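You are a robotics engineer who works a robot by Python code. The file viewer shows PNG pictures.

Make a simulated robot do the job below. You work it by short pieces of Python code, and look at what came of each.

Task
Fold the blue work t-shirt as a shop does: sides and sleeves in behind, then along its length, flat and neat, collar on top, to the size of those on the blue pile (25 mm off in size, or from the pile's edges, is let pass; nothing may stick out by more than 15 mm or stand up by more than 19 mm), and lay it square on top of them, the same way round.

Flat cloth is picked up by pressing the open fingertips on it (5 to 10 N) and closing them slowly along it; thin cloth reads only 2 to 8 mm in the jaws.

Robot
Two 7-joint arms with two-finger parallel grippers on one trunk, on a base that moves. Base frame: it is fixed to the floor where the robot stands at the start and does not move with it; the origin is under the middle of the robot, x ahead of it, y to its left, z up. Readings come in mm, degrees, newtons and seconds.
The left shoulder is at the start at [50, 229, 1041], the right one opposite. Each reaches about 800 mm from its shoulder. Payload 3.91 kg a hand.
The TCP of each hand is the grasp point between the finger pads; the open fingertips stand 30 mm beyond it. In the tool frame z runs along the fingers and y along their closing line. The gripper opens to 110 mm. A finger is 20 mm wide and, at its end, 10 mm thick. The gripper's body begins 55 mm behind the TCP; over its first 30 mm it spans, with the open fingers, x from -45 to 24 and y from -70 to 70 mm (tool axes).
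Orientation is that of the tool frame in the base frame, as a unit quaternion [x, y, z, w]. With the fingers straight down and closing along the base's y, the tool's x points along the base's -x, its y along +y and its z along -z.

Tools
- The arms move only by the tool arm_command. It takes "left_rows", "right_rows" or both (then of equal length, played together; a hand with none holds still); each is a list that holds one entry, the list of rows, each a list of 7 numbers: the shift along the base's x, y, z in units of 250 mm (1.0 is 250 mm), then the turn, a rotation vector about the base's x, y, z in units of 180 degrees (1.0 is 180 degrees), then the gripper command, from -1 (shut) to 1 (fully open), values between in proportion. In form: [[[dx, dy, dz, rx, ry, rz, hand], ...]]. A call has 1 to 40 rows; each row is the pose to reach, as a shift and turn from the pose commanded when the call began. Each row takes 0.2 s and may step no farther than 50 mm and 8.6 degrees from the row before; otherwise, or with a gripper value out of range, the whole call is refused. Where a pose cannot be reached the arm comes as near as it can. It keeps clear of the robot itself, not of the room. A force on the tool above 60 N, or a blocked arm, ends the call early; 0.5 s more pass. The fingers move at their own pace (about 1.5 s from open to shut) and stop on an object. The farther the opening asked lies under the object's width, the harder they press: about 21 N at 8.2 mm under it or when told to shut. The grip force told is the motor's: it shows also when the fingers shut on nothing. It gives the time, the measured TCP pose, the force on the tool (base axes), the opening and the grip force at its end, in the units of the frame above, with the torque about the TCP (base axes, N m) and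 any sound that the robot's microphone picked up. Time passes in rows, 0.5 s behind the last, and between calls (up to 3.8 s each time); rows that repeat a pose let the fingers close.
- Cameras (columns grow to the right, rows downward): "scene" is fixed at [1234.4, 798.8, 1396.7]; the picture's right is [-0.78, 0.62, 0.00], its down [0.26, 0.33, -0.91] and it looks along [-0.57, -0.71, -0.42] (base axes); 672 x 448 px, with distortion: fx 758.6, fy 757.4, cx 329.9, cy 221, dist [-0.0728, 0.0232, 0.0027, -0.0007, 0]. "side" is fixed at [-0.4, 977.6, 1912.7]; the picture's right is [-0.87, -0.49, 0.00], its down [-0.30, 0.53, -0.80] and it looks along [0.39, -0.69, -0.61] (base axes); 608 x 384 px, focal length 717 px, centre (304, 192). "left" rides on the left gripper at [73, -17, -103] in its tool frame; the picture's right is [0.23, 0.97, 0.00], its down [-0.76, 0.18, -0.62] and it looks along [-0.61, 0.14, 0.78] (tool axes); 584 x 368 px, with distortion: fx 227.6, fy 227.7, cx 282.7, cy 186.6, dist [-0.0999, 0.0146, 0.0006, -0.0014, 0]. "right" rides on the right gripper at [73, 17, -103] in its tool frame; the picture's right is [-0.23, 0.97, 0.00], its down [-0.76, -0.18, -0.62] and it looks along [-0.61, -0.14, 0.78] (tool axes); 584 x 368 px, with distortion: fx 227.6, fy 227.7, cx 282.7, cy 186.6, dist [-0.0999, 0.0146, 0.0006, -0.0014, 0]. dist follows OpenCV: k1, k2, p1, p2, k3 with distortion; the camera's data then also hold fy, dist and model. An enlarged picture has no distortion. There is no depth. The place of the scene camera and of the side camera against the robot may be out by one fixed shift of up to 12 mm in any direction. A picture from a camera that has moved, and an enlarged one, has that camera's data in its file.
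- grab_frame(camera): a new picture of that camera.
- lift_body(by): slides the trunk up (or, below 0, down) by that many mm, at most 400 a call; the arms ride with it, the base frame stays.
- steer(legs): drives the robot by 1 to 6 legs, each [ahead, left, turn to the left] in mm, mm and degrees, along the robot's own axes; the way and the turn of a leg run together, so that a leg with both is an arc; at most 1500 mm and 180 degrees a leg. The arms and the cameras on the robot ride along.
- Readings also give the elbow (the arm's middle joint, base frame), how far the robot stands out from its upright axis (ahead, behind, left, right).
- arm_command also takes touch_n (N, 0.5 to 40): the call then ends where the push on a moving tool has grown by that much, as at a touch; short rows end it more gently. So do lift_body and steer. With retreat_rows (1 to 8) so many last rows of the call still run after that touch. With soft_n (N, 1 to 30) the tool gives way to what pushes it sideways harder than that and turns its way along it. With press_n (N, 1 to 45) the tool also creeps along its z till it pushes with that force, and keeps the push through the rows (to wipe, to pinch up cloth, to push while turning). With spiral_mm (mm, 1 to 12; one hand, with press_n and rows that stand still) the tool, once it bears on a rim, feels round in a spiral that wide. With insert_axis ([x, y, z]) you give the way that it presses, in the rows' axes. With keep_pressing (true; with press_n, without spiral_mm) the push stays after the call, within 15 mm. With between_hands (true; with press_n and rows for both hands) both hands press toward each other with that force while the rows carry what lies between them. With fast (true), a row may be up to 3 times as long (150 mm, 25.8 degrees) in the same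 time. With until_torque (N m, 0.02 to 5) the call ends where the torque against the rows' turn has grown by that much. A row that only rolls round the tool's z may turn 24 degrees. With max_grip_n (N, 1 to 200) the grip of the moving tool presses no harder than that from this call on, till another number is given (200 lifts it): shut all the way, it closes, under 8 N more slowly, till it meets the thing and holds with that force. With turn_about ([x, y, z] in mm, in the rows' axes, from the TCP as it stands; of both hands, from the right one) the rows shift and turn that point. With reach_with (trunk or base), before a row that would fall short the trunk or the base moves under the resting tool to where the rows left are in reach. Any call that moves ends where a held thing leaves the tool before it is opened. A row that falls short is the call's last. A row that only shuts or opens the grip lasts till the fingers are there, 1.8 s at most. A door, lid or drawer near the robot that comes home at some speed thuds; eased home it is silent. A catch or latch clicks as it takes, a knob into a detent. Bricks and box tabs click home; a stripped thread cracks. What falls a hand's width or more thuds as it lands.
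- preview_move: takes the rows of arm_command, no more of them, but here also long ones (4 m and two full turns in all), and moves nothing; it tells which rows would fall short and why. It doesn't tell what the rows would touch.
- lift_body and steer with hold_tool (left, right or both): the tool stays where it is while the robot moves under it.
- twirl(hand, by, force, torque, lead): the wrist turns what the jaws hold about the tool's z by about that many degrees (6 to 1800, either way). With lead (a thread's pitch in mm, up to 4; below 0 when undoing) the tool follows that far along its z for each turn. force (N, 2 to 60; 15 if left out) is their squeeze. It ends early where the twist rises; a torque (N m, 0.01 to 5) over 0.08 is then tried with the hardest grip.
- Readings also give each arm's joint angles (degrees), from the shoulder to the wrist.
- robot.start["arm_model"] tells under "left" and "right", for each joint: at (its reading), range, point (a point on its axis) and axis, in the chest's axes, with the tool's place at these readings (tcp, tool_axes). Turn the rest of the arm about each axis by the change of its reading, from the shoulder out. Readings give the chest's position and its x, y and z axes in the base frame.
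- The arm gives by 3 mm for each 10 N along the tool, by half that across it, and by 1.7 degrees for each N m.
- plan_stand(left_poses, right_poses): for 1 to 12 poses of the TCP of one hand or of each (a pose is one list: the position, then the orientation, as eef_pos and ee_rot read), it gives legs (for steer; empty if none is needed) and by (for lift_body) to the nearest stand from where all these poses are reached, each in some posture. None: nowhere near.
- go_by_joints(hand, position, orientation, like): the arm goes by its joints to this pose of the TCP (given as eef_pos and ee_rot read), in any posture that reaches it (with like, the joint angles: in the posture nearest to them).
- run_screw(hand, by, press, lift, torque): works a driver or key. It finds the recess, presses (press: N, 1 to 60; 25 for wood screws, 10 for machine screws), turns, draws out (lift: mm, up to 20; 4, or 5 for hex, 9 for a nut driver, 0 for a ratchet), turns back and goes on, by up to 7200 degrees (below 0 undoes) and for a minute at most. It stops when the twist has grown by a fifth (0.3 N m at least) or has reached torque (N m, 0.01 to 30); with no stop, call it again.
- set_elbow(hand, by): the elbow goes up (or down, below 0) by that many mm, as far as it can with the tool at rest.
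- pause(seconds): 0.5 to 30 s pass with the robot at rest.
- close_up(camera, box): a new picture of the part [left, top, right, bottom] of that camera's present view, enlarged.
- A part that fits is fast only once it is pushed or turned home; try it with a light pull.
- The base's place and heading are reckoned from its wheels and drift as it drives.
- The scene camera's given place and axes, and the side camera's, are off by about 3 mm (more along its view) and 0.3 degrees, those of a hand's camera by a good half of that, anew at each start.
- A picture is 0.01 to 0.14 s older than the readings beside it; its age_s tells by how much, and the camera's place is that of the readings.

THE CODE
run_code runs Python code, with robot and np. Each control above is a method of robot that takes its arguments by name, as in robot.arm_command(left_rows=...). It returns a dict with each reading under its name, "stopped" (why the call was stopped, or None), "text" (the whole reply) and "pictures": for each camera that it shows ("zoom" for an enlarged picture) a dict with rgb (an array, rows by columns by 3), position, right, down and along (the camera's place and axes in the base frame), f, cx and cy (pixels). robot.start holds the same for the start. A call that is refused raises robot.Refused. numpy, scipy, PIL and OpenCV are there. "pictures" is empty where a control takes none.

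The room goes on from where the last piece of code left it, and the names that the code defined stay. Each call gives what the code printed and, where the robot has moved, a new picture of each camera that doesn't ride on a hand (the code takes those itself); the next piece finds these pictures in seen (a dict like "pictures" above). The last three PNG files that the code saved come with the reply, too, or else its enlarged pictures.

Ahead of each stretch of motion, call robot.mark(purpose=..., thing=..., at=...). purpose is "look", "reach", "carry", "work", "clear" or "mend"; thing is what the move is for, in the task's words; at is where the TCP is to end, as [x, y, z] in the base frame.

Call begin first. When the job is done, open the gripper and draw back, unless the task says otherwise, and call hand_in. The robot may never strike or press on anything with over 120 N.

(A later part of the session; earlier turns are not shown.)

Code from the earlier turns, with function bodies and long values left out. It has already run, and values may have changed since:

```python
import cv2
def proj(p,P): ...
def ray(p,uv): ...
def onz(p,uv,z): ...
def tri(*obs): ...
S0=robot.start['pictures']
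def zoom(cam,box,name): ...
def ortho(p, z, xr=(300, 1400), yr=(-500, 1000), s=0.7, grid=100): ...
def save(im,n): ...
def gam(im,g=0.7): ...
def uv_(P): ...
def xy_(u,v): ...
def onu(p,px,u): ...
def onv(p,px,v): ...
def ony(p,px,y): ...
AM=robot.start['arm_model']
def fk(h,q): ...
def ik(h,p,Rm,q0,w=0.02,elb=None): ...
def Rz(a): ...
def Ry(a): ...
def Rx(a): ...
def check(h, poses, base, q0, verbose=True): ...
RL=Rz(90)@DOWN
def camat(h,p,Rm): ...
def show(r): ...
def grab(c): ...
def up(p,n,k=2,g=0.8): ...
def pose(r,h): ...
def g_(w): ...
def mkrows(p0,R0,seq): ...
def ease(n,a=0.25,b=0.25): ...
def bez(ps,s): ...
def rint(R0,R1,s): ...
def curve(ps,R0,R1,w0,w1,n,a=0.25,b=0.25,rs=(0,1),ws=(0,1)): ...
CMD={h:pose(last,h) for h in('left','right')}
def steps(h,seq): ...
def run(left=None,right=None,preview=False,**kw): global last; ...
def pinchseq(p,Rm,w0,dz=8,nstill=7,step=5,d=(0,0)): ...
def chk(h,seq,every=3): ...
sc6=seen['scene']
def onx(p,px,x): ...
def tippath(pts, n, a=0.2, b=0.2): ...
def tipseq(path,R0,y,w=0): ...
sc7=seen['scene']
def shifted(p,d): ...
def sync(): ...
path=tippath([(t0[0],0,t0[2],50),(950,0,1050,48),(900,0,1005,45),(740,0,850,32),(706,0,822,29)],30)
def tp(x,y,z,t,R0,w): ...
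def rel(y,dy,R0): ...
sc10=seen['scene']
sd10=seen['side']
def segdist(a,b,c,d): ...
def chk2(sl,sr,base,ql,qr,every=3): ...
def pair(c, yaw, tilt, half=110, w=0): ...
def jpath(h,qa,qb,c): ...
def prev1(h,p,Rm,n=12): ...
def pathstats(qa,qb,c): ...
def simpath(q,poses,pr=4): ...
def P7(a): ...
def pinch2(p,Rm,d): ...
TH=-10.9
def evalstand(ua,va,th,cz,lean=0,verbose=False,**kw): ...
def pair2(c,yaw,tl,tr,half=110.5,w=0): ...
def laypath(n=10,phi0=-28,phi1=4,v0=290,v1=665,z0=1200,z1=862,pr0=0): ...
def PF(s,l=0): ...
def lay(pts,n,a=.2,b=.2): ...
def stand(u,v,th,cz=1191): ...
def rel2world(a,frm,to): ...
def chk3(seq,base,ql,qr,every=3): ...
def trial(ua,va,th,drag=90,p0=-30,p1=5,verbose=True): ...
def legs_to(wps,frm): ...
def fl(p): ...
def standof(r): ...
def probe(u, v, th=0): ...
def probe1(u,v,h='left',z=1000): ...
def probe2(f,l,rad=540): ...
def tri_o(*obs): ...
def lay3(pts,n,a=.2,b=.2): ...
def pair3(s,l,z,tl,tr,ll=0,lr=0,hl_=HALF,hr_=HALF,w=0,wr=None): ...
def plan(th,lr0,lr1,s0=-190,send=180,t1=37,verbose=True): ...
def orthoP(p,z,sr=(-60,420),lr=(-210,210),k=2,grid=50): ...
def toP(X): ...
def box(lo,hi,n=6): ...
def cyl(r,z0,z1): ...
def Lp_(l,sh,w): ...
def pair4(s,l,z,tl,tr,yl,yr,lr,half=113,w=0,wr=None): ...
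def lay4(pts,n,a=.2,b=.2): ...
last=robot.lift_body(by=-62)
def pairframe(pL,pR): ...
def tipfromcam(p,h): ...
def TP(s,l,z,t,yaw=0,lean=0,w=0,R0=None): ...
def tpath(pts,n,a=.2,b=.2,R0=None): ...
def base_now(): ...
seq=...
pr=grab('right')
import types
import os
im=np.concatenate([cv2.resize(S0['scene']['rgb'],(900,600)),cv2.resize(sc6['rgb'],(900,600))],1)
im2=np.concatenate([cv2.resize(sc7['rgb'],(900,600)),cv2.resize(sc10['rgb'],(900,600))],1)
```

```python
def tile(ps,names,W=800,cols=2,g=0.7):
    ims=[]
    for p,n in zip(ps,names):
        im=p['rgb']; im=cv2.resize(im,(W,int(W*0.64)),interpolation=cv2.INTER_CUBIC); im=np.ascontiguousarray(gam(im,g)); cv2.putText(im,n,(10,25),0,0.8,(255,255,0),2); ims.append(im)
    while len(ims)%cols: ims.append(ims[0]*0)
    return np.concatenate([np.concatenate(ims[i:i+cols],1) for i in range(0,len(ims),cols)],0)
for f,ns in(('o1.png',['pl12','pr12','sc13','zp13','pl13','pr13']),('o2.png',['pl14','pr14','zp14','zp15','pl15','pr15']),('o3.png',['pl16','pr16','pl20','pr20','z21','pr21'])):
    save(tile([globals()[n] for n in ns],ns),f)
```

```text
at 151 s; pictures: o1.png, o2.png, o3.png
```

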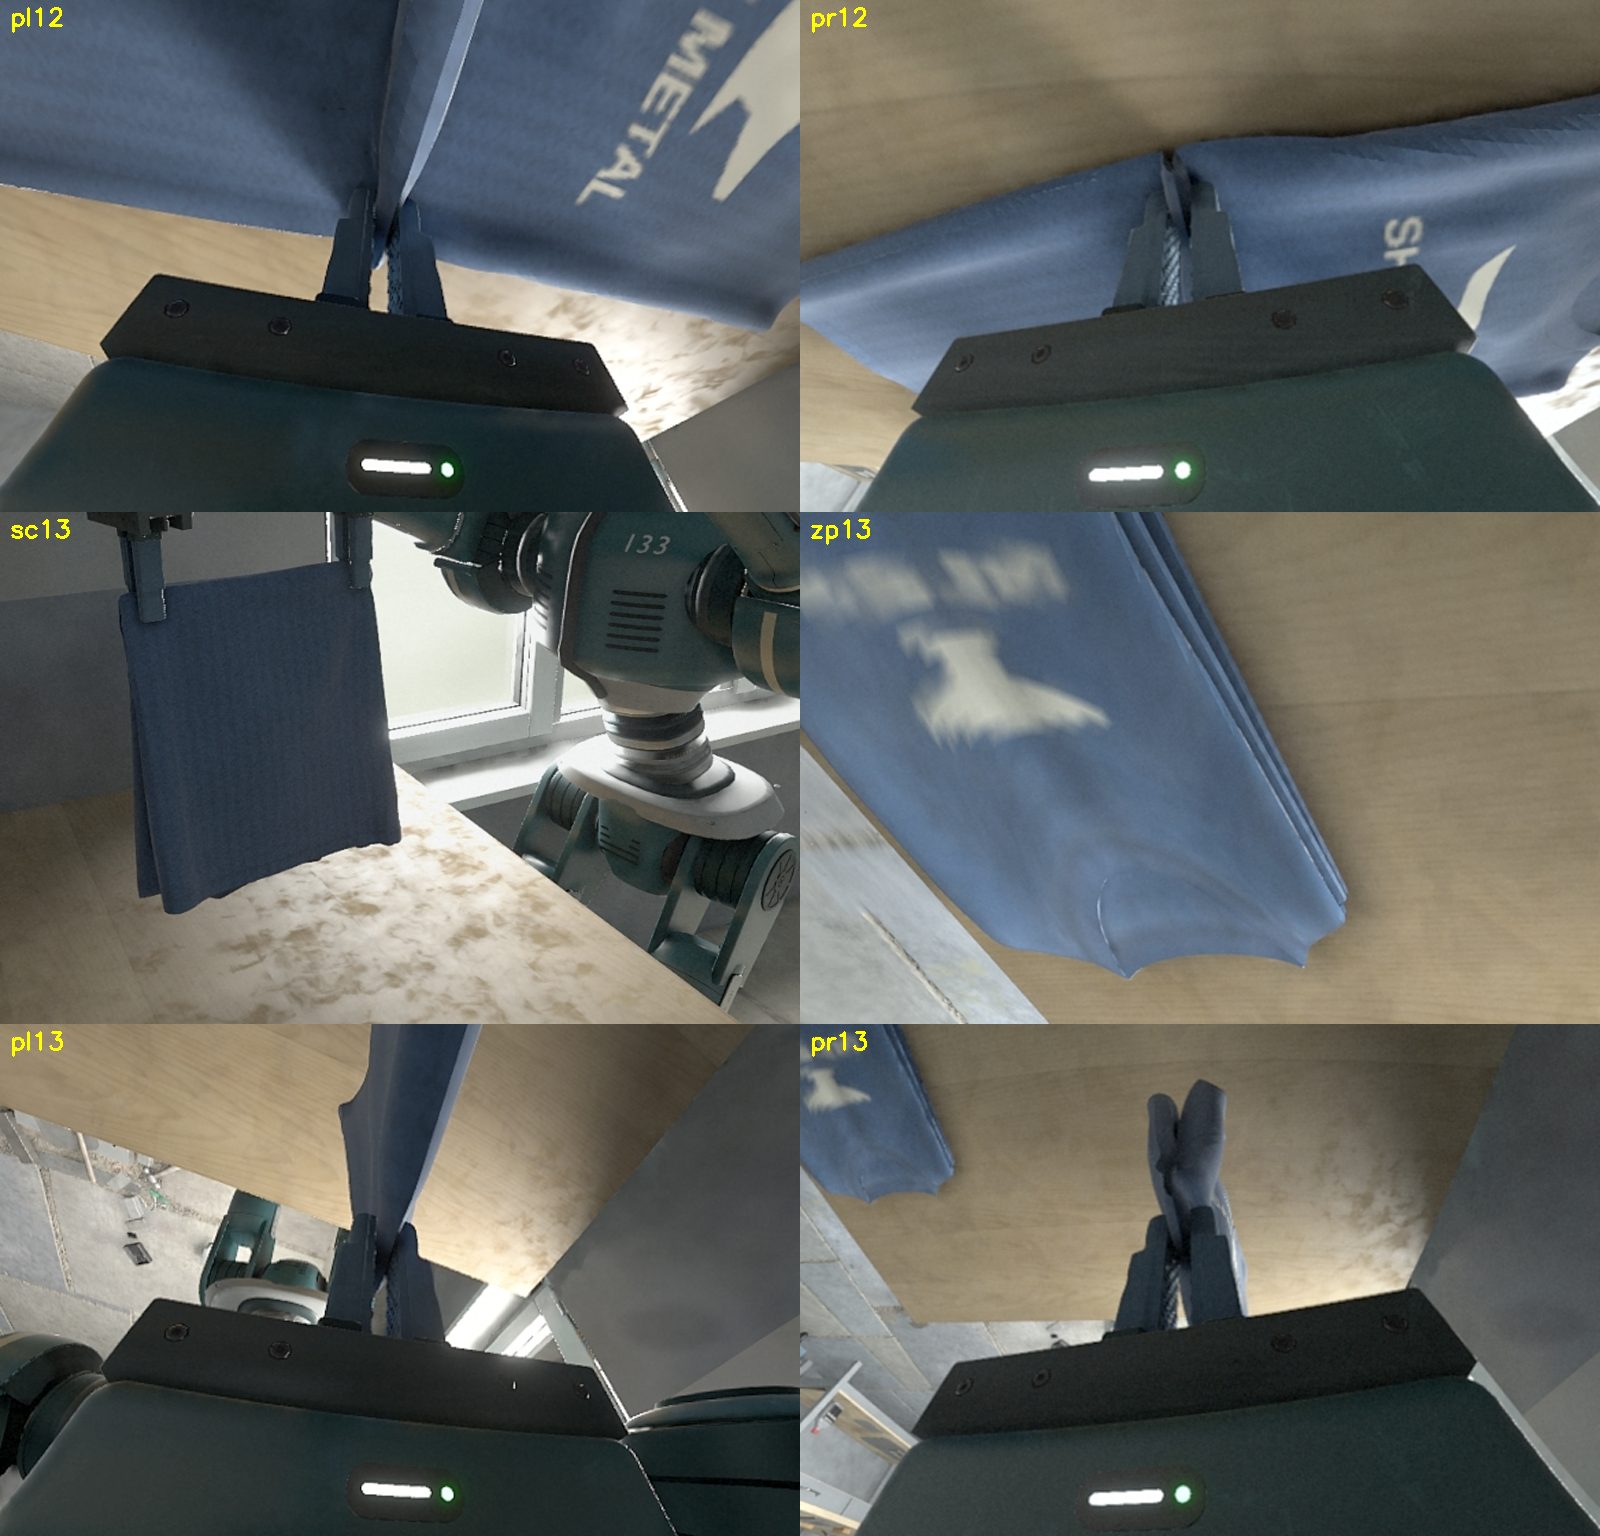

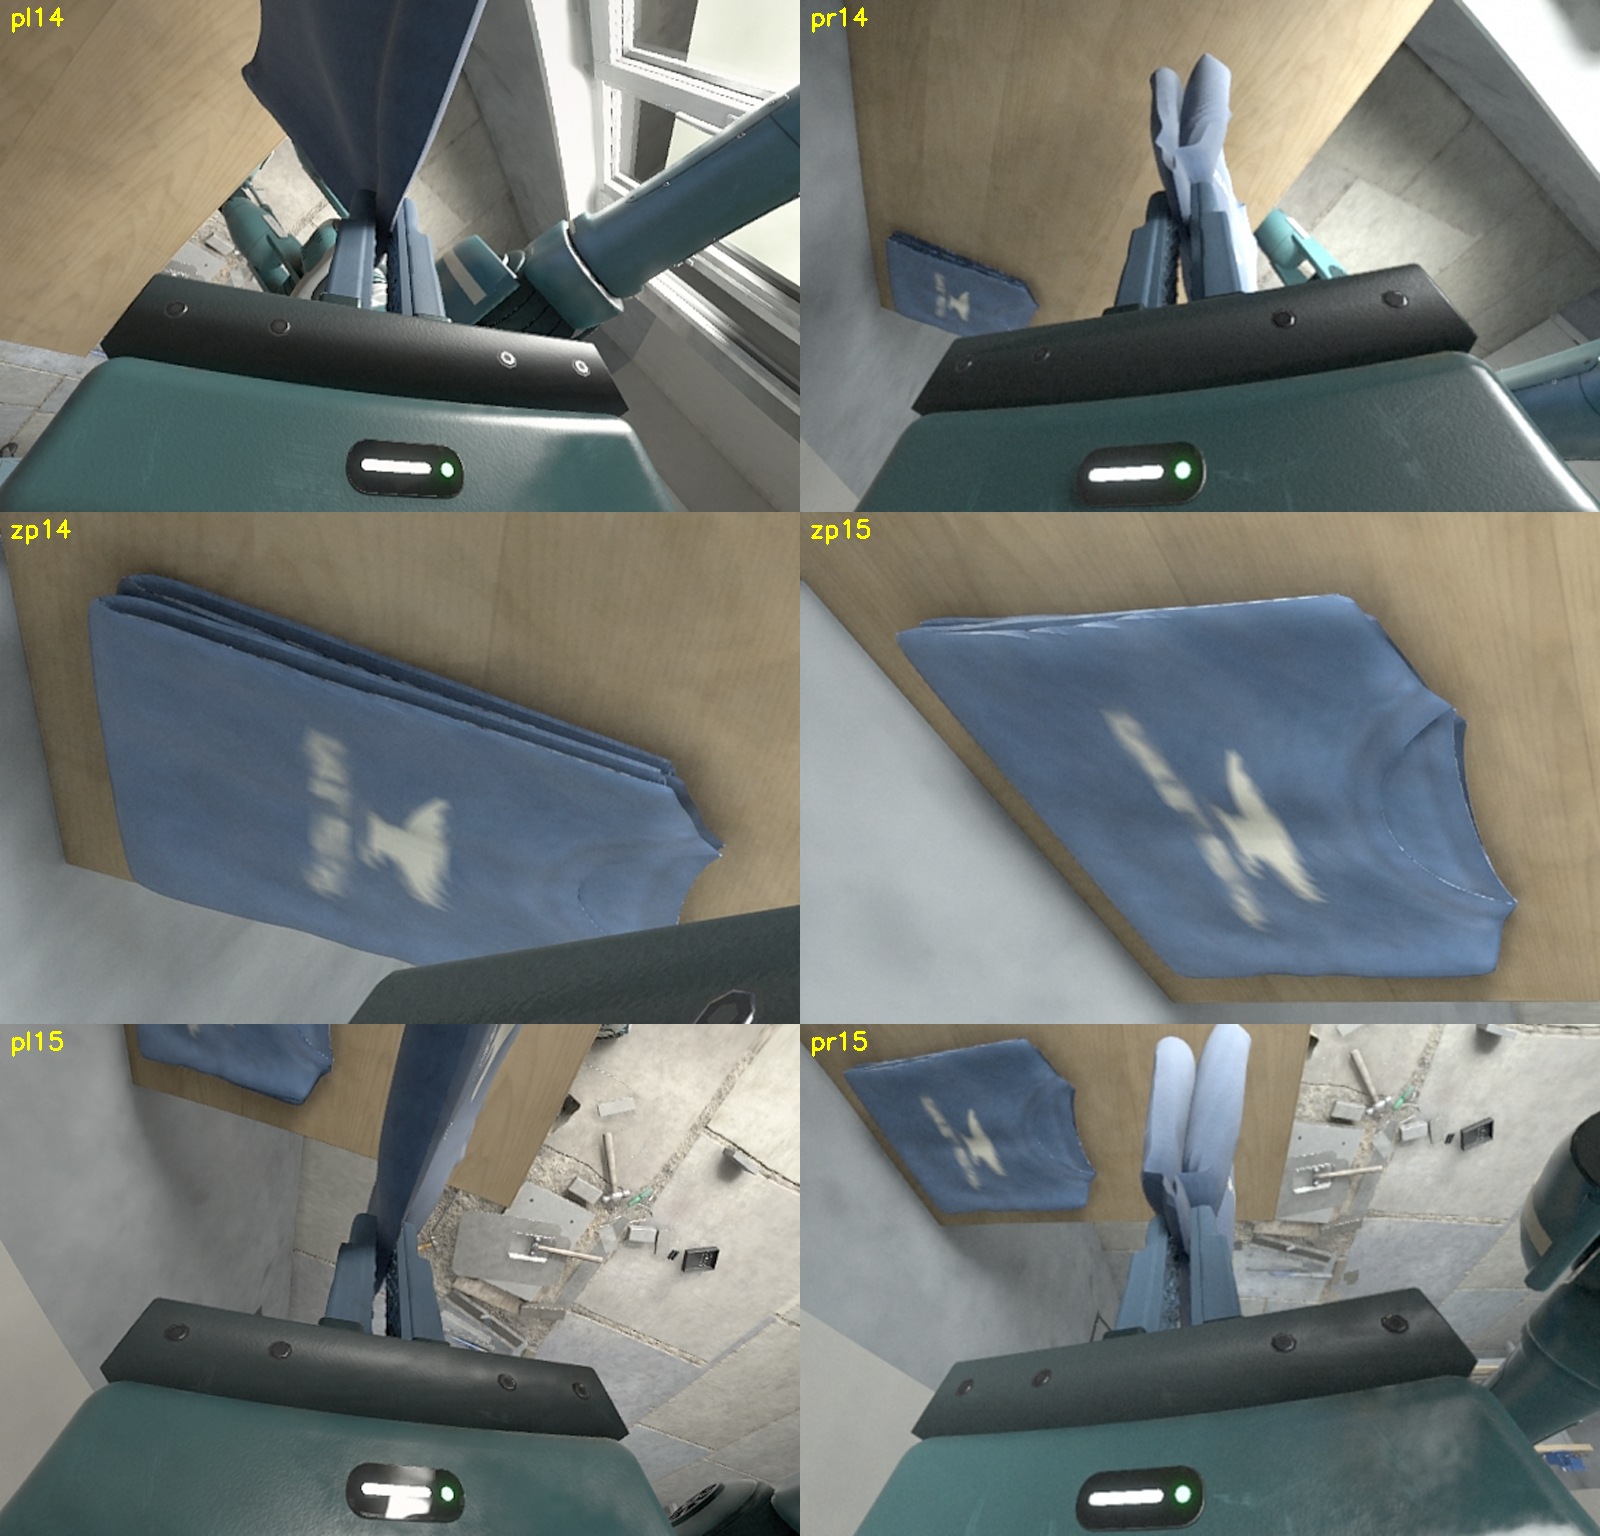

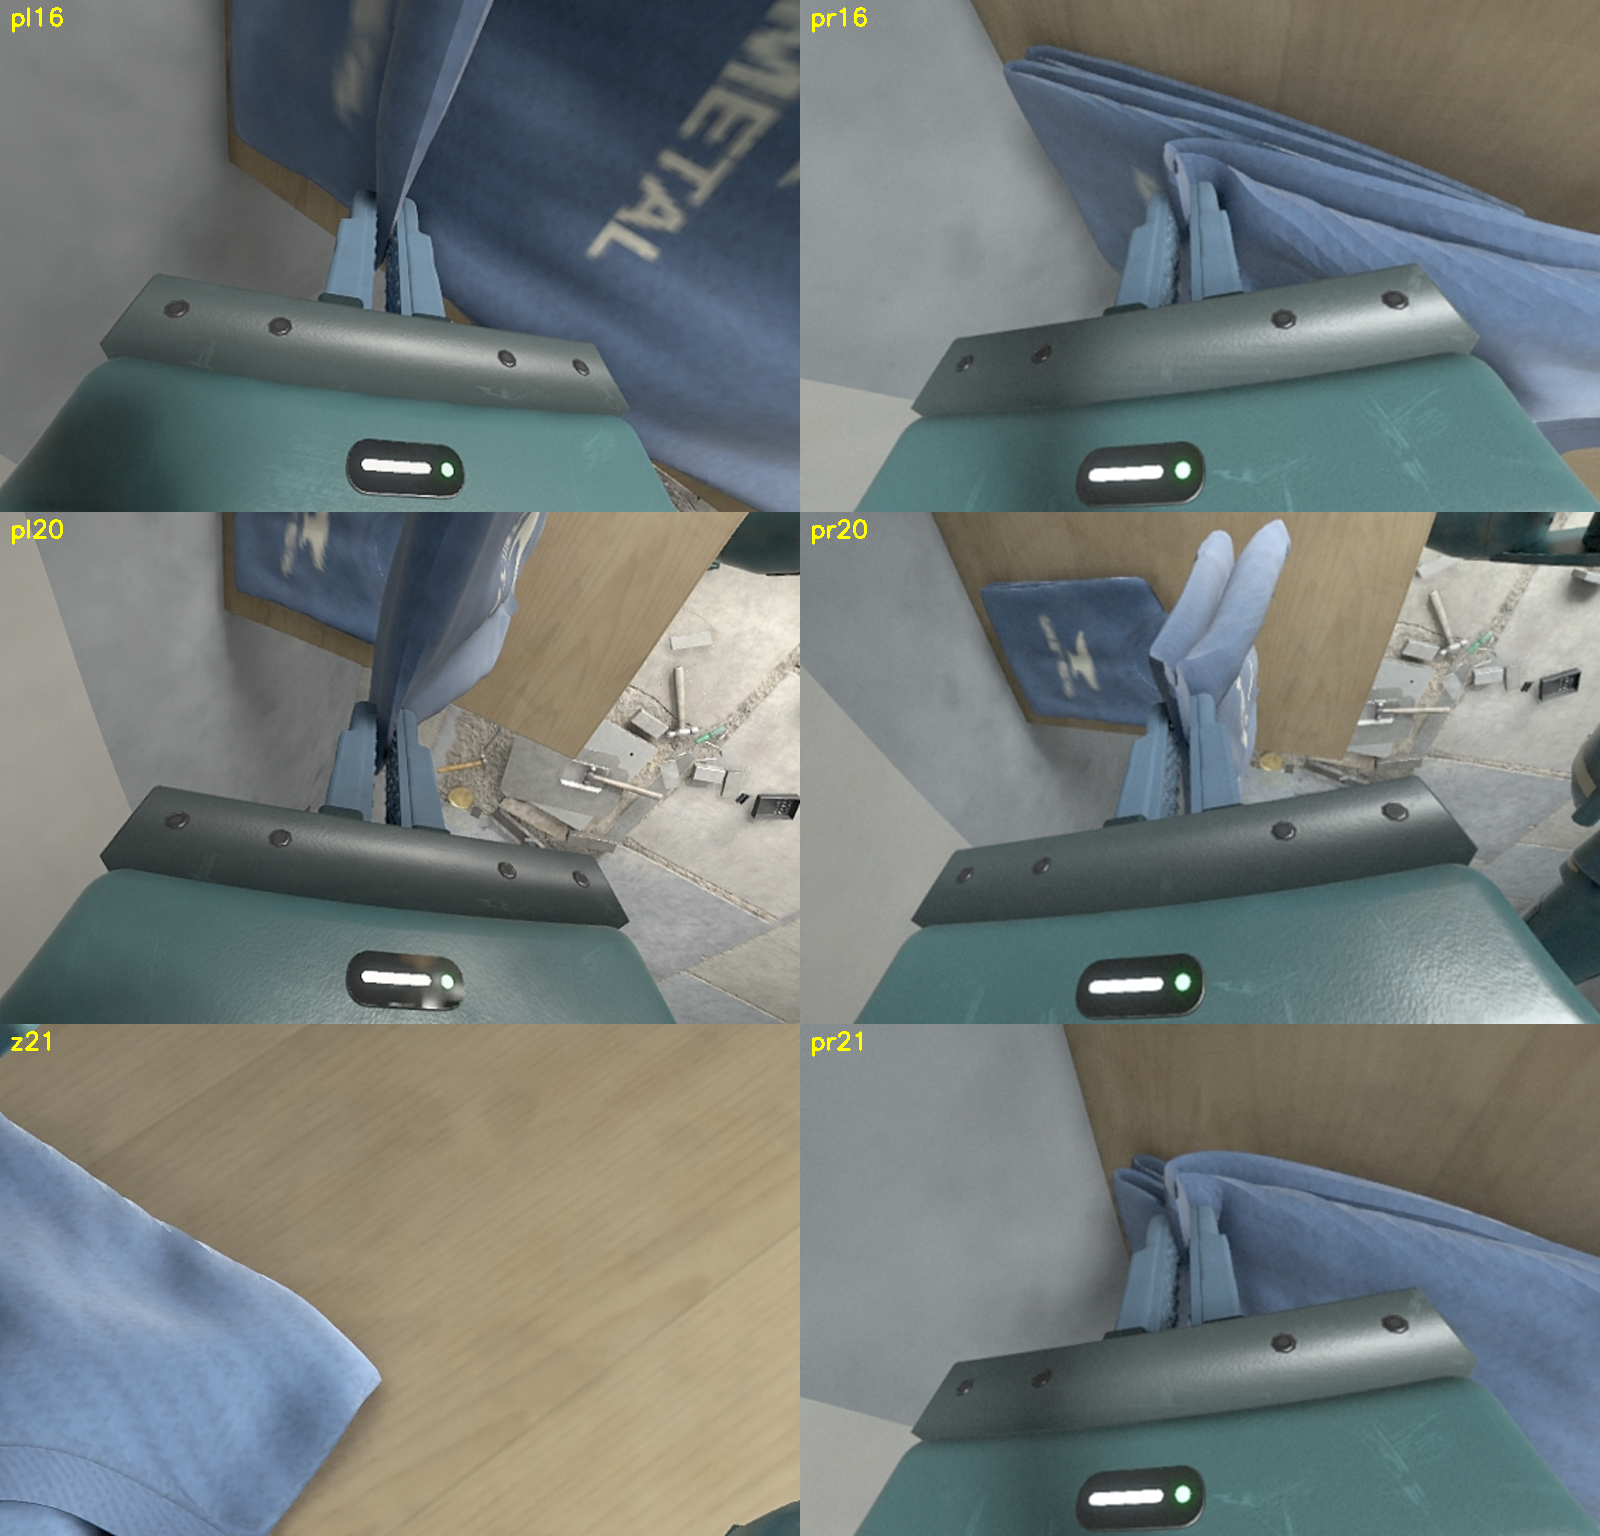

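```python
pr22=grab('right')
z22=zoom('right',[330,0,500,180],'z1.png')
sd22=zoom('side',[0,290,110,384],'z2.png')
a=gam(orthoP(z22,802,sr=(-120,80),lr=(-260,140),k=3,grid=20),0.7)
b=gam(orthoP(sd22,802,sr=(-120,80),lr=(-260,140),k=3,grid=20),0.7)
save(np.concatenate([a,b],0),'o.png')
```

```text
at 151 s; pictures: z1.png, z2.png, o.png
```

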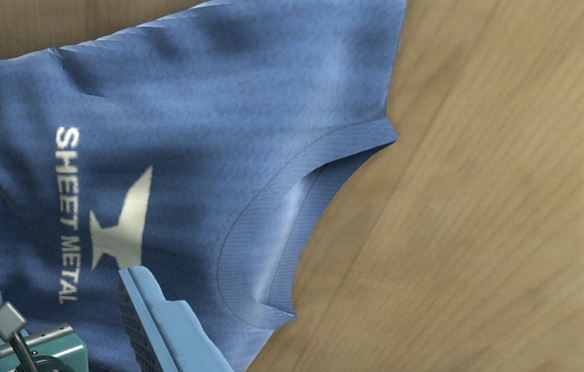

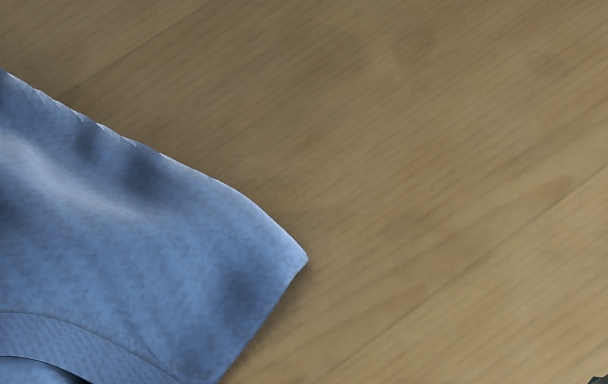

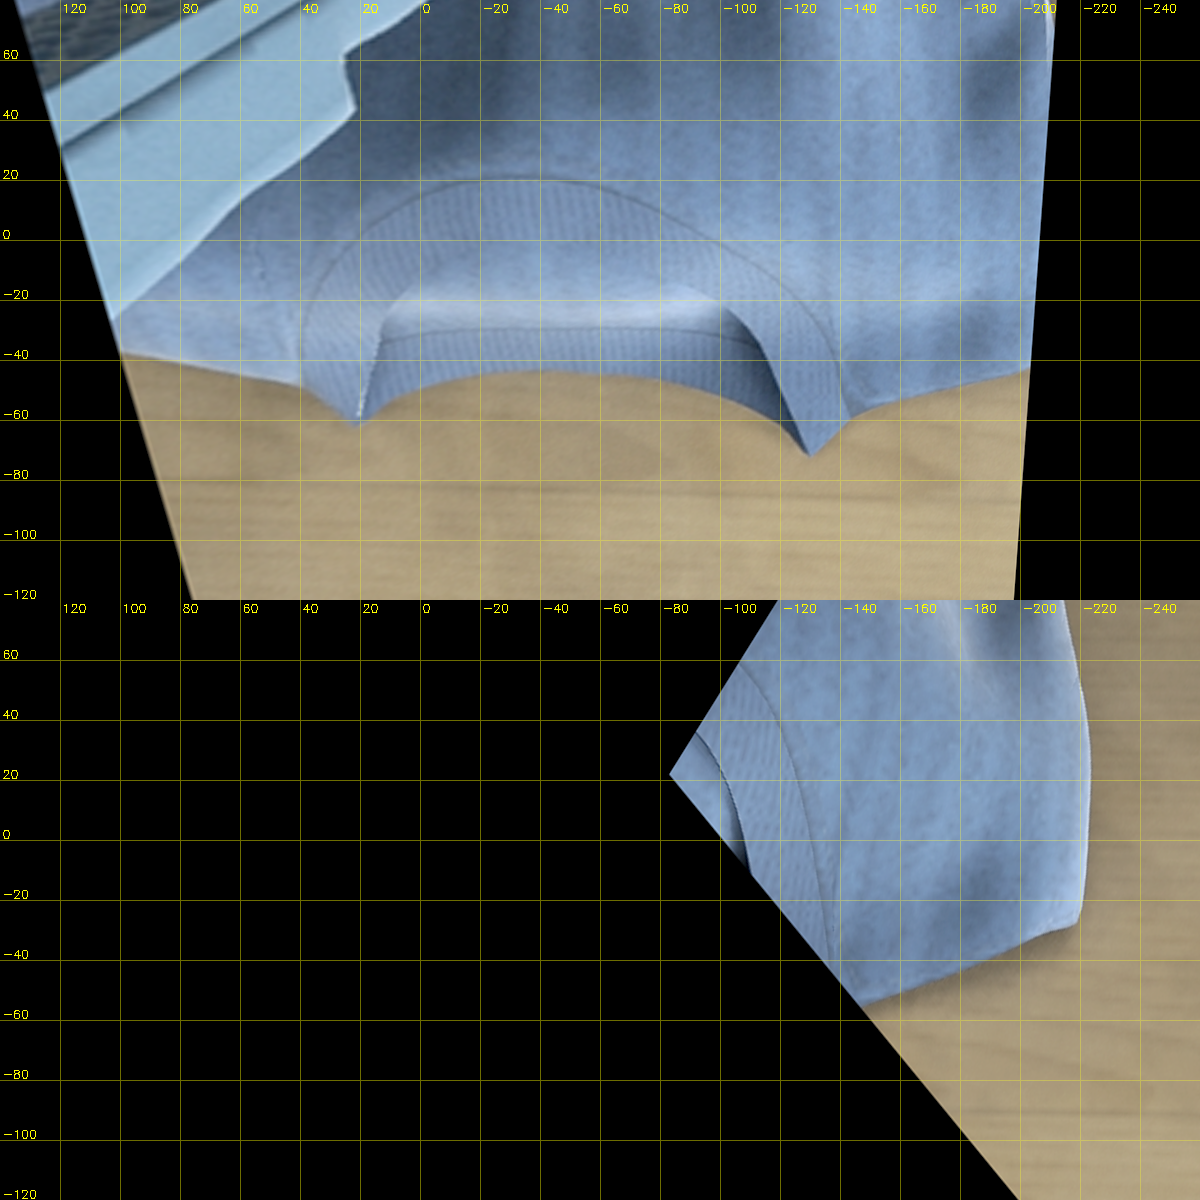

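```python
def TT(u,v,z,t=0,yaw=0,lean=0,w=0):
    # fingertip pose in table frame; yaw 0 = RL, 90 = FAR, 180 = RR; tilt always toward +v, lean toward +u
    A=Rz(TH)@Ry(-t)@Rx(lean)@Rz(yaw)@RL
    return (np.r_[xy_(u,v),z]-30*A[:,2],A,w)
def ttpath(pts,n,a=.2,b=.2): return [TT(*x) for x in tippath(pts,n,a,b)]
def P2T(s,l): return uv_(np.r_[PF(s,l),0])[:2]
print(TT(0,0,0,0,0,10)[1][:,2], 'neck',P2T(-44,-140),'hem',P2T(-12,-185),'foldR',P2T(293,-190),'foldL',P2T(280,80))
def sim(sl,sr,base,ql,qr,every=3):
    Rb=Rz(base[2]); c=np.array([base[0],base[1],base[3]]); n=len(sl if sl is not None else sr); worst=0
    for i in range(n):
        if sl is not None: ql,e1,r1,_=ik('left',Rb.T@(sl[i][0]-c),Rb.T@sl[i][1],ql)
        else: e1=r1=0
        if sr is not None: qr,e2,r2,_=ik('right',Rb.T@(sr[i][0]-c),Rb.T@sr[i][1],qr)
        else: e2=r2=0
        worst=max(worst,e1+r1,e2+r2)
        if every and (i%every==every-1 or i==n-1):
            pa,_,a=fk('left',ql); pb,_,b=fk('right',qr)
            dm=min(segdist(*s,*t) for s in[(a[3],a[5]),(a[5],pa)] for t in[(b[1],b[3]),(b[3],b[5]),(b[5],pb)])
            W=lambda x: uv_(Rb@x+c).round()
            print('%2d'%i,'L',W(pa),np.round(ql),'e%.0f'%(e1+r1),'el',W(a[3]),'| R',W(pb),np.round(qr),'e%.0f'%(e2+r2),'el',W(b[3]),'gap %.0f'%dm)
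    return np.array(ql,float),np.array(qr,float),worst
print(np.array(AM['left']['range']).T,np.array(AM['right']['range']).T)
B0=base_now(); ql=last['left_joint angles']; qr=last['right_joint angles']
nu,nv=P2T(-44,-140); hu,hv=P2T(-12,-185)
hov=TT(nu,nv,845,0,91,0,70)
A1=curve([CMD['right'][0],hov[0]+[10,0,120],hov[0]],CMD['right'][1],hov[1],70,70,14,rs=(0,.9))
ql,qr,_=sim(None,A1,B0,ql,qr,4)
print('peel')
PR=ttpath([(nu,nv,803,0,91,0,0),(nu-5,nv+15,900,3,91,0,0),(nu-25,nv+90,1030,15,91,0,0),(nu-60,nv+200,1085,30,91,0,0)],18)
hl_=TT(hu,hv,870,0,91,0,70)
l0_=CMD['left']
PL=curve([l0_[0],l0_[0]+[-30,20,170],np.r_[xy_(1000,200),1080],hl_[0]],l0_[1],hl_[1],40,70,18,rs=(.1,.95))
ql,qr,_=sim(PL,PR,B0,ql,qr,3)
```

```text
[ 0.   0.2 -1. ] neck [870.3 299.1] hem [825.9 332. ] foldR [826.8 637. ] foldL [1096.5  618.9]
[[ -66.  -23. -147.    2. -164. -115. -172.]
 [ 170.  147.  147.  144.  164.  115.  172.]] [[ -66.  -23. -147.    2. -164. -115. -172.]
 [ 170.  147.  147.  144.  164.  115.  172.]]
 3 L [1072.  560.  885.] [  84.   15.  -89.   30. -102.   40.  -77.] e0 el [1042.  126. 1043.] | R [ 878.  382. 1071.] [ 120.   -5. -106.   55.  -71.   81.  131.] e0 el [ 577.  210. 1221.] gap 182
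 7 L [1072.  560.  885.] [  84.   15.  -89.   30. -102.   40.  -77.] e0 el [1042.  126. 1043.] | R [873. 328. 982.] [ 112.   -1. -104.   68.  -70.   79.  107.] e0 el [ 563.  235. 1184.] gap 181
11 L [1072.  560.  885.] [  84.   15.  -89.   30. -102.   40.  -77.] e0 el [1042.  126. 1043.] | R [871. 301. 890.] [ 102.   -4. -106.   68.  -72.   79.   82.] e0 el [ 580.  244. 1131.] gap 179
13 L [1072.  560.  885.] [  84.   15.  -89.   30. -102.   40.  -77.] e0 el [1042.  126. 1043.] | R [870. 299. 875.] [ 101.   -4. -107.   68.  -73.   78.   82.] e0 el [ 580.  246. 1124.] gap 179
peel
 2 L [1074.  548.  921.] [  88.   20.  -90.   41. -104.   44.  -71.] e0 el [1069.  113. 1063.] | R [869. 301. 866.] [ 100.   -4. -108.   69.  -74.   77.   82.] e0 el [ 580.  246. 1120.] gap 192
 5 L [1059.  475.  995.] [  99.   30.  -92.   65. -108.   66.  -39.] e0 el [1112.   77. 1115.] | R [864. 315. 941.] [ 107.   -3. -105.   68.  -71.   82.   81.] e0 el [ 572.  240. 1160.] gap 172
 8 L [1013.  374. 1024.] [ 106.   36.  -91.   86. -101.   87.   -7.] e0 el [1133.   50. 1143.] | R [ 855.  347. 1015.] [ 114.   -2. -103.   62.  -72.   88.   76.] e0 el [ 568.  228. 1194.] gap 120
11 L [931. 305. 992.] [104.  33. -90.  97. -91.  96.  28.] e0 el [1120.   64. 1140.] | R [ 842.  392. 1068.] [ 118.   -3. -103.   54.  -75.   89.   68.] e0 el [ 568.  219. 1213.] gap 106
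14 L [851. 316. 925.] [ 96.  21. -91.  87. -86.  92.  50.] e0 el [1070.  111. 1104.] | R [ 821.  454. 1102.] [ 119.   -3. -106.   45.  -80.   86.   60.] e0 el [ 570.  216. 1217.] gap 124
17 L [826. 332. 900.] [ 94.  15. -92.  80. -87.  90.  51.] e0 el [1045.  126. 1090.] | R [ 810.  484. 1111.] [ 119.   -4. -107.   41.  -82.   83.   56.] e0 el [ 572.  217. 1214.] gap 143
at 151 s; pictures: none, as the robot has not moved
```

```python
ql,qr,_=sim(None,A1,B0,last['left_joint angles'],last['right_joint angles'],0)
PRp=[(nu,nv,803,0,91,0,0),(nu-8,nv+15,900,3,91,0,0),(nu-45,nv+90,1025,13,95,0,0),(nu-105,nv+195,1080,25,105,0,0)]
PR=ttpath(PRp,17)
wl=TT(930,320,940,0,80,0,70)
PL=curve([l0_[0],l0_[0]+[-20,20,140],np.r_[xy_(1080,300),1060],wl[0]],l0_[1],wl[1],40,70,17,rs=(.1,1))
ql,qr,_=sim(PL,PR,B0,ql,qr,4)
print('to hem'); ql,qr,_=sim([TT(hu,hv,870,0,91,0,70),TT(hu,hv,803,0,91,0,70)],None,B0,ql,qr,1)
print('spread (base stays)')
SL=ttpath([(hu,hv,803,0,91,0,0),(hu+10,hv-10,900,0,80,0,0),(hu+70,hv-80,1050,10,40,0,0),(990,190,1150,25,0,0,0)],20)
SR=ttpath([PRp[-1],(620,400,1100,25,135,0,0),(470,280,1105,25,165,0,0),(350,190,1100,25,180,0,0)],20)
ql,qr,_=sim(SL,SR,B0,ql,qr,4)
print([round(float(np.linalg.norm(a[0]-b[0]))) for a,b in zip(SL,SR)])
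B1=stand(480,-143,0,1263)
print('hang at new stand')
HL=TT(790,90,1335,25,0); HR=TT(150,90,1285,25,180)
ql,qr,_=sim([HL],[HR],B1,ql,qr,1)
LL=ttpath([(790,90,1335,25,0,0,0),(790,330,1120,30,0,0,0),(790,600,830,35,0,0,0)],22)
LR=ttpath([(150,90,1285,25,180,0,0),(150,330,1070,30,180,0,0),(150,560,825,30,180,0,0)],22)
ql,qr,_=sim(LL,LR,B1,ql,qr,4)
print('second fold')
ql,qr,_=sim([TT(790,320,803,0,0)],[TT(160,320,803,0,180)],B1,ql,qr,1)
LL=ttpath([(790,320,803,0,0,0,0),(790,330,1050,5,0,0,0),(790,150,1325,10,0,0,0),(790,500,1055,30,0,0,0),(790,230,822,15,0,0,0)],40)
LR=ttpath([(160,320,803,0,180,0,0),(160,330,1050,5,180,0,0),(160,150,1325,10,180,0,0),(160,500,1055,30,180,0,0),(160,230,822,15,180,0,0)],40)
ql,qr,_=sim(LL,LR,B1,ql,qr,5)
```

```text
3 L [1077.  539.  938.] [  91.   22.  -91.   44. -105.   48.  -65.] e0 el [1075.  109. 1075.] | R [866. 306. 899.] [ 103.   -3. -107.   69.  -73.   79.   82.] e0 el [ 575.  245. 1138.] gap 197
 7 L [1068.  440. 1009.] [ 102.   32.  -92.   66. -102.   77.  -31.] e0 el [1117.   70. 1129.] | R [ 847.  342. 1002.] [ 113.   -0. -103.   66.  -71.   87.   75.] e0 el [ 558.  234. 1189.] gap 189
11 L [1006.  337. 1010.] [105.  36. -90.  84. -90.  95.   6.] e0 el [1134.   49. 1141.] | R [ 811.  408. 1075.] [ 118.    2. -103.   57.  -75.   90.   60.] e0 el [ 542.  226. 1216.] gap 185
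15 L [933. 320. 972.] [101.  30. -90.  84. -82.  96.  29.] e0 el [1109.   78. 1125.] | R [ 768.  478. 1106.] [ 119.    5. -105.   50.  -81.   86.   42.] e0 el [ 527.  228. 1219.] gap 205
16 L [930. 320. 970.] [101.  29. -90.  84. -81.  96.  30.] e0 el [1107.   80. 1124.] | R [ 765.  481. 1107.] [ 119.    5. -105.   49.  -81.   86.   41.] e0 el [ 527.  229. 1218.] gap 206
to hem
 0 L [826. 332. 900.] [ 94.  15. -93.  80. -85.  89.  51.] e0 el [1044.  125. 1095.] | R [ 765.  481. 1107.] [ 119.    5. -105.   49.  -81.   86.   41.] e0 el [ 527.  229. 1218.] gap 155
 1 L [826. 332. 833.] [ 88.  15. -97.  80. -90.  83.  51.] e0 el [1043.  127. 1061.] | R [ 765.  481. 1107.] [ 119.    5. -105.   49.  -81.   86.   41.] e0 el [ 527.  229. 1218.] gap 182
spread (base stays)
 3 L [830. 328. 887.] [ 93.  16. -94.  82. -86.  88.  47.] e0 el [1049.  123. 1088.] | R [ 710.  448. 1117.] [ 124.   18. -105.   70.  -81.   87.   37.] e0 el [ 451.  225. 1236.] gap 173
 7 L [850. 303. 986.] [102.  22. -88.  88. -80.  96.  31.] e0 el [1075.  102. 1134.] | R [ 604.  376. 1128.] [ 132.   41. -103.   99.  -80.   92.   21.] e0 el [ 331.  189. 1236.] gap 251
11 L [ 892.  251. 1073.] [109.  34. -79. 101. -77. 102.   8.] e0 el [1123.   52. 1165.] | R [ 504.  295. 1132.] [ 140.   62. -100.  119.  -76.  101.    0.] e0 el [ 236.  131. 1196.] gap 388
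15 L [ 952.  202. 1146.] [115.  46. -70. 108. -75. 107. -23.] e0 el [1164.   -9. 1175.] | R [ 402.  216. 1130.] [ 165.   84. -109.  130.  -69.  114.  -23.] e0 el [ 174.   58. 1122.] gap 548
19 L [ 990.  177. 1177.] [117.  54. -65. 110. -75. 109. -43.] e0 el [1184.  -46. 1169.] | R [ 350.  177. 1127.] [ 77. 106. -19. 131. -64. 112. -42.] e0 el [ 157.  -32. 1108.] gap 577
[315, 308, 297, 285, 277, 276, 281, 293, 312, 336, 364, 395, 429, 466, 507, 550, 590, 618, 636, 642]
hang at new stand
 0 L [ 785.   81. 1360.] [169.  79. -99. 130. -51. 114. -30.] e7 el [1009.  -75. 1341.] | R [ 150.   77. 1312.] [ 63. 104.  -1. 137. -54. 106. -42.] e0 el [ -50. -150. 1315.] gap 570
 3 L [ 790.  134. 1314.] [ 162.   82. -106.  134.  -64.  107.  -35.] e0 el [1013.  -68. 1321.] | R [ 150.  129. 1268.] [ 62. 102. -15. 140. -68.  96. -43.] e0 el [ -54. -134. 1307.] gap 584
 7 L [ 790.  254. 1205.] [ 142.   78. -121.  131.  -92.   81.  -38.] e0 el [1009.  -36. 1319.] | R [ 150.  239. 1168.] [  48.   85.  -29.  135. -101.   85.  -42.] e0 el [ -57.  -56. 1252.] gap 606
11 L [ 790.  369. 1091.] [ 120.   63. -128.  112. -108.   54.  -34.] e0 el [ 977.   49. 1330.] | R [ 150.  346. 1065.] [  44.   66.  -41.  115. -123.   79.  -50.] e0 el [ -26.   15. 1173.] gap 641
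15 L [790. 481. 972.] [  97.   43. -127.   80. -108.   34.  -37.] e0 el [ 909.  144. 1280.] | R [150. 450. 958.] [  46.   47.  -49.   84. -133.   66.  -62.] e0 el [  35.   77. 1118.] gap 640
19 L [790. 571. 869.] [  69.   15. -104.   16.  -77.   30.  -90.] e0 el [ 771.  189. 1148.] | R [150. 534. 864.] [  54.   25.  -51.   38. -130.   48.  -82.] e0 el [ 135.  149. 1106.] gap 597
21 L [788. 572. 859.] [  66.   11. -102.    8.  -72.   28.  -97.] e13 el [ 749.  187. 1135.] | R [150. 545. 851.] [  58.   19.  -50.   24. -128.   43.  -90.] e0 el [ 166.  167. 1115.] gap 563
second fold
 0 L [790. 320. 833.] [  81.   46. -123.   83.  -92.   50.  -51.] e0 el [ 920.  130. 1216.] | R [160. 320. 833.] [  39.   47.  -58.   82. -121.   78.  -61.] e0 el [  35.   57. 1097.] gap 630
 4 L [790. 325. 904.] [  90.   51. -122.   92.  -92.   57.  -49.] e0 el [ 940.  114. 1253.] | R [160. 325. 904.] [  43.   52.  -55.   91. -118.   85.  -58.] e0 el [  19.   57. 1121.] gap 630
 9 L [ 790.  327. 1090.] [ 112.   60. -115.  103.  -84.   78.  -49.] e0 el [ 967.   70. 1319.] | R [ 160.  327. 1090.] [  60.   56.  -47.  102. -106.  106.  -53.] e0 el [   2.   73. 1181.] gap 630
14 L [ 790.  188. 1311.] [ 141.   70. -100.  116.  -62.  111.  -40.] e0 el [ 993.  -11. 1359.] | R [ 160.  188. 1311.] [131.  71. -88. 116. -64. 114. -40.] e0 el [ -36.   -4. 1341.] gap 610
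19 L [ 790.  198. 1325.] [ 151.   69. -108.  117.  -64.  105.  -42.] e0 el [ 992.  -25. 1372.] | R [ 160.  198. 1325.] [ 155.   70. -113.  116.  -64.  105.  -44.] e0 el [ -34.  -34. 1371.] gap 615
24 L [ 790.  427. 1168.] [ 120.   53. -119.   94.  -90.   64.  -50.] e0 el [ 947.   84. 1355.] | R [ 160.  427. 1168.] [ 123.   53. -122.   93.  -88.   62.  -52.] e0 el [  12.   80. 1361.] gap 630
29 L [ 790.  463. 1018.] [ 102.   47. -123.   85. -101.   44.  -44.] e0 el [ 924.  128. 1299.] | R [ 160.  463. 1018.] [ 104.   47. -127.   84.  -98.   42.  -46.] e0 el [  35.  127. 1306.] gap 630
34 L [790. 309. 895.] [  92.   58. -130.  107. -125.   43.  -22.] e0 el [ 965.   82. 1257.] | R [160. 309. 895.] [  95.   59. -134.  107. -124.   41.  -23.] e0 el [  -6.   81. 1264.] gap 630
39 L [790. 222. 851.] [  85.   63. -133.  115. -137.   44.  -14.] e0 el [ 980.   57. 1237.] | R [160. 222. 851.] [  88.   64. -137.  115. -136.   42.  -14.] e0 el [ -22.   55. 1243.] gap 630
at 151 s; pictures: none, as the robot has not moved
```

```python
hov=TT(nu,nv,840,0,91,0,70)
A1=curve([CMD['right'][0],hov[0]+[10,0,120],hov[0]],CMD['right'][1],hov[1],70,70,14,rs=(0,.95))
t=run(right=A1,preview=True)
if 'every row is in reach' in t:
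    robot.mark(purpose='mend',thing='blue work t-shirt',at=[float(x) for x in hov[0].round()])
    r=run(right=A1)
    pr23=grab('right'); up(pr23,'r.png')
    save(gam(orthoP(pr23,804,sr=(-120,60),lr=(-260,-20),k=4,grid=20),0.7),'o.png')
```

```text
right max step (np.float64(26.5), np.float64(8.3)); every row is in reach
right max step (np.float64(26.5), np.float64(8.3)); 
time 154.5 | stopped None | left_eef_pos [1144.9, 617.4, 884.4] | right_eef_pos [850.5, 469.5, 869.5] | left_contact_force [-1.0, -0.5, -0.2] | right_contact_force [0.1, -0.5, 0.0] | left_grip_width 7.3 | right_grip_width 70.2 | left_finger_force 16.1 | right_finger_force 0.0 | left_joint angles [84.5, 14.6, -89.1, 30.3, -101.7, 40.2, -77.2] | right_joint angles [100.0, -4.2, -107.4, 68.0, -73.8, 77.6, 82.2] | robot x, y, heading [383.1, 359.9, 3.6] | chest position [378.0, 360.4, 1072.3] | 
elbows uv [1041.5  126.1 1043. ] [ 582.   245.4 1120.1]
  + right joints allow a turn about the tool's z of [90.0, -250.0]
  + stops so far 2
at 154 s; pictures: scene, side, r.png, o.png
```

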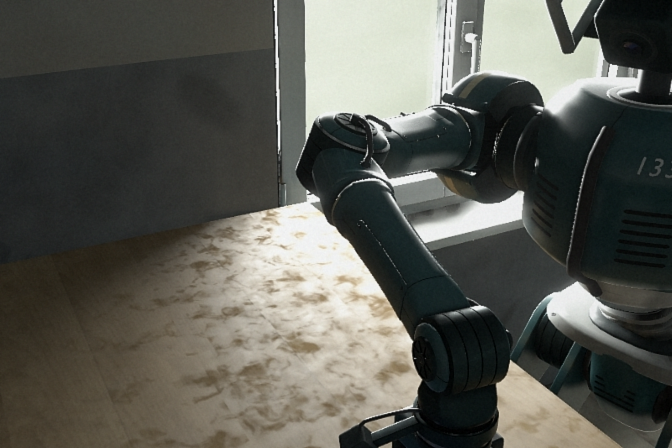

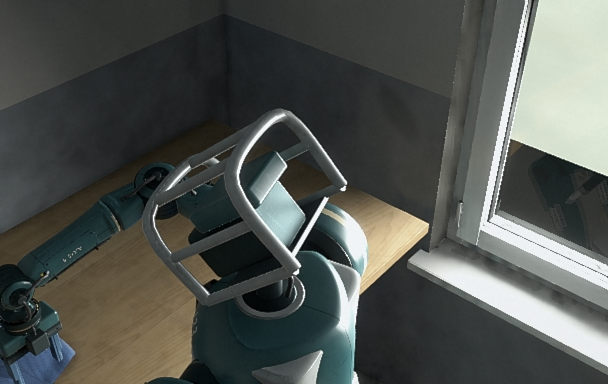

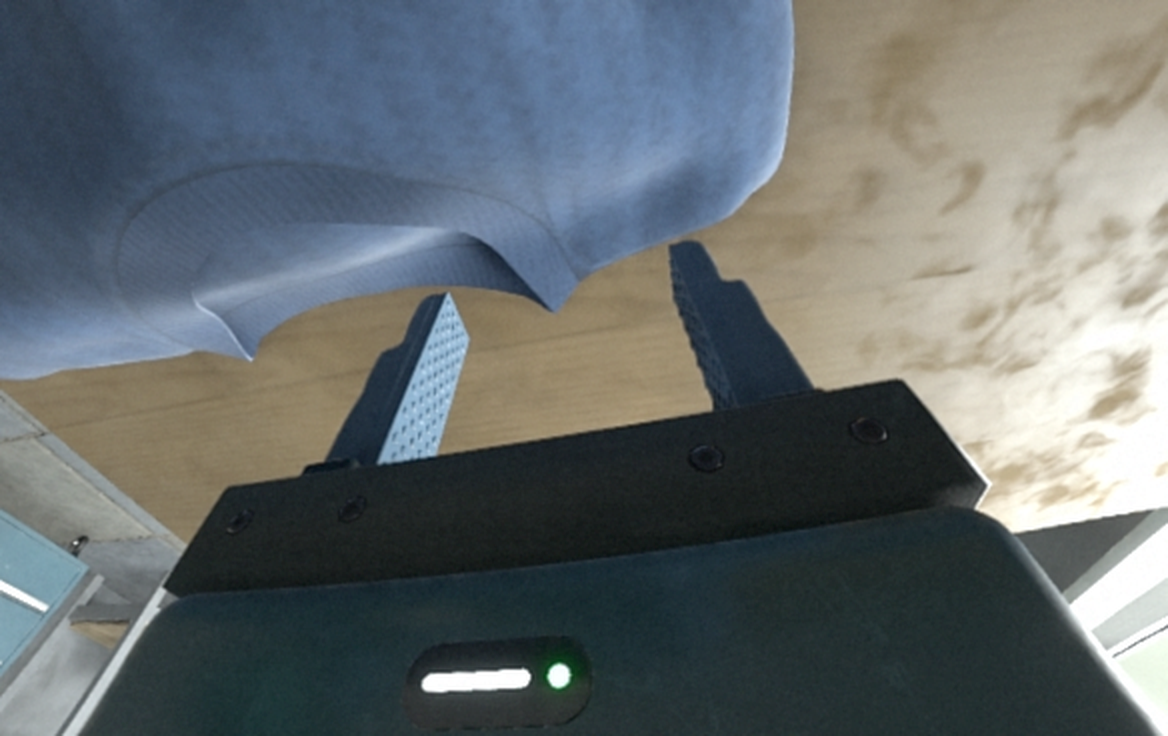

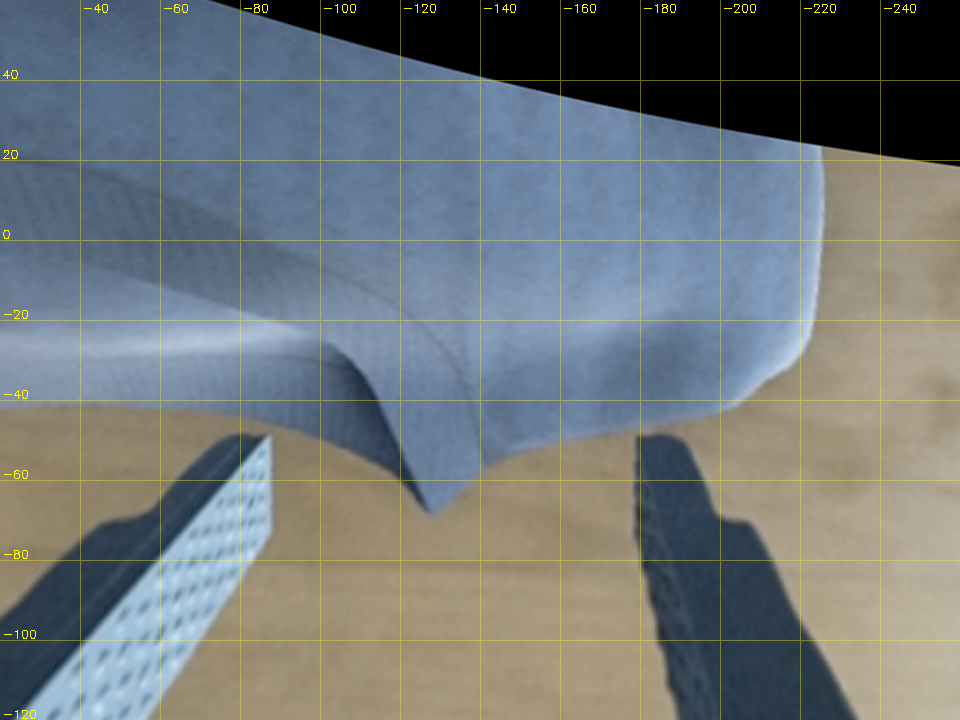

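```python
def pinch3(p,Rm,d,zend=842,w0=70,nst=6):
    p0=np.array(p,float); pe=np.r_[p0[:2]+np.array(d)[:2],zend]
    n=max(2,int(np.ceil((p0[2]-zend)/14)))
    s=[(p0+(pe-p0)*np.array([min(1,e*1.3),min(1,e*1.3),e]),Rm,w0) for e in np.linspace(0,1,n+1)[1:]]
    return s+[(pe,Rm,w0)]*nst+[(pe,Rm,w) for w in list(range(w0-7,27,-7))+[0,0,0]]
d=PF(-39,-138)-CMD['right'][0][:2]
robot.mark(purpose='reach',thing='blue work t-shirt',at=[*map(float,PF(-39,-138).round()),832.])
r=run(right=pinch3(*CMD['right'],d,845),press_n=8)
pr24=grab('right'); up(pr24,'r.png')
```

```text
right max step (np.float64(13.0), 0); 
time 159.8 | stopped None | left_eef_pos [1144.6, 617.5, 884.7] | right_eef_pos [856.2, 470.6, 830.0] | left_contact_force [-1.2, -0.5, -0.5] | right_contact_force [0.6, 0.0, 7.8] | left_grip_width 7.3 | right_grip_width 4.2 | left_finger_force 15.9 | right_finger_force 20.8 | left_joint angles [84.5, 14.6, -89.1, 30.3, -101.7, 40.2, -77.2] | right_joint angles [95.8, -5.4, -109.7, 65.4, -76.2, 74.2, 81.7] | robot x, y, heading [383.1, 359.9, 3.6] | chest position [377.6, 360.4, 1072.3] | 
elbows uv [1041.5  126.1 1043. ] [ 588.1  246.1 1095.9]
  + left_mean force [-0.97, -0.37, -0.37]
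  + right_mean force [0.23, -1.21, 7.0]
  + right joints allow a turn about the tool's z of [90.0, -250.0]
  + stops so far 2
at 160 s; pictures: scene, side, r.png
```

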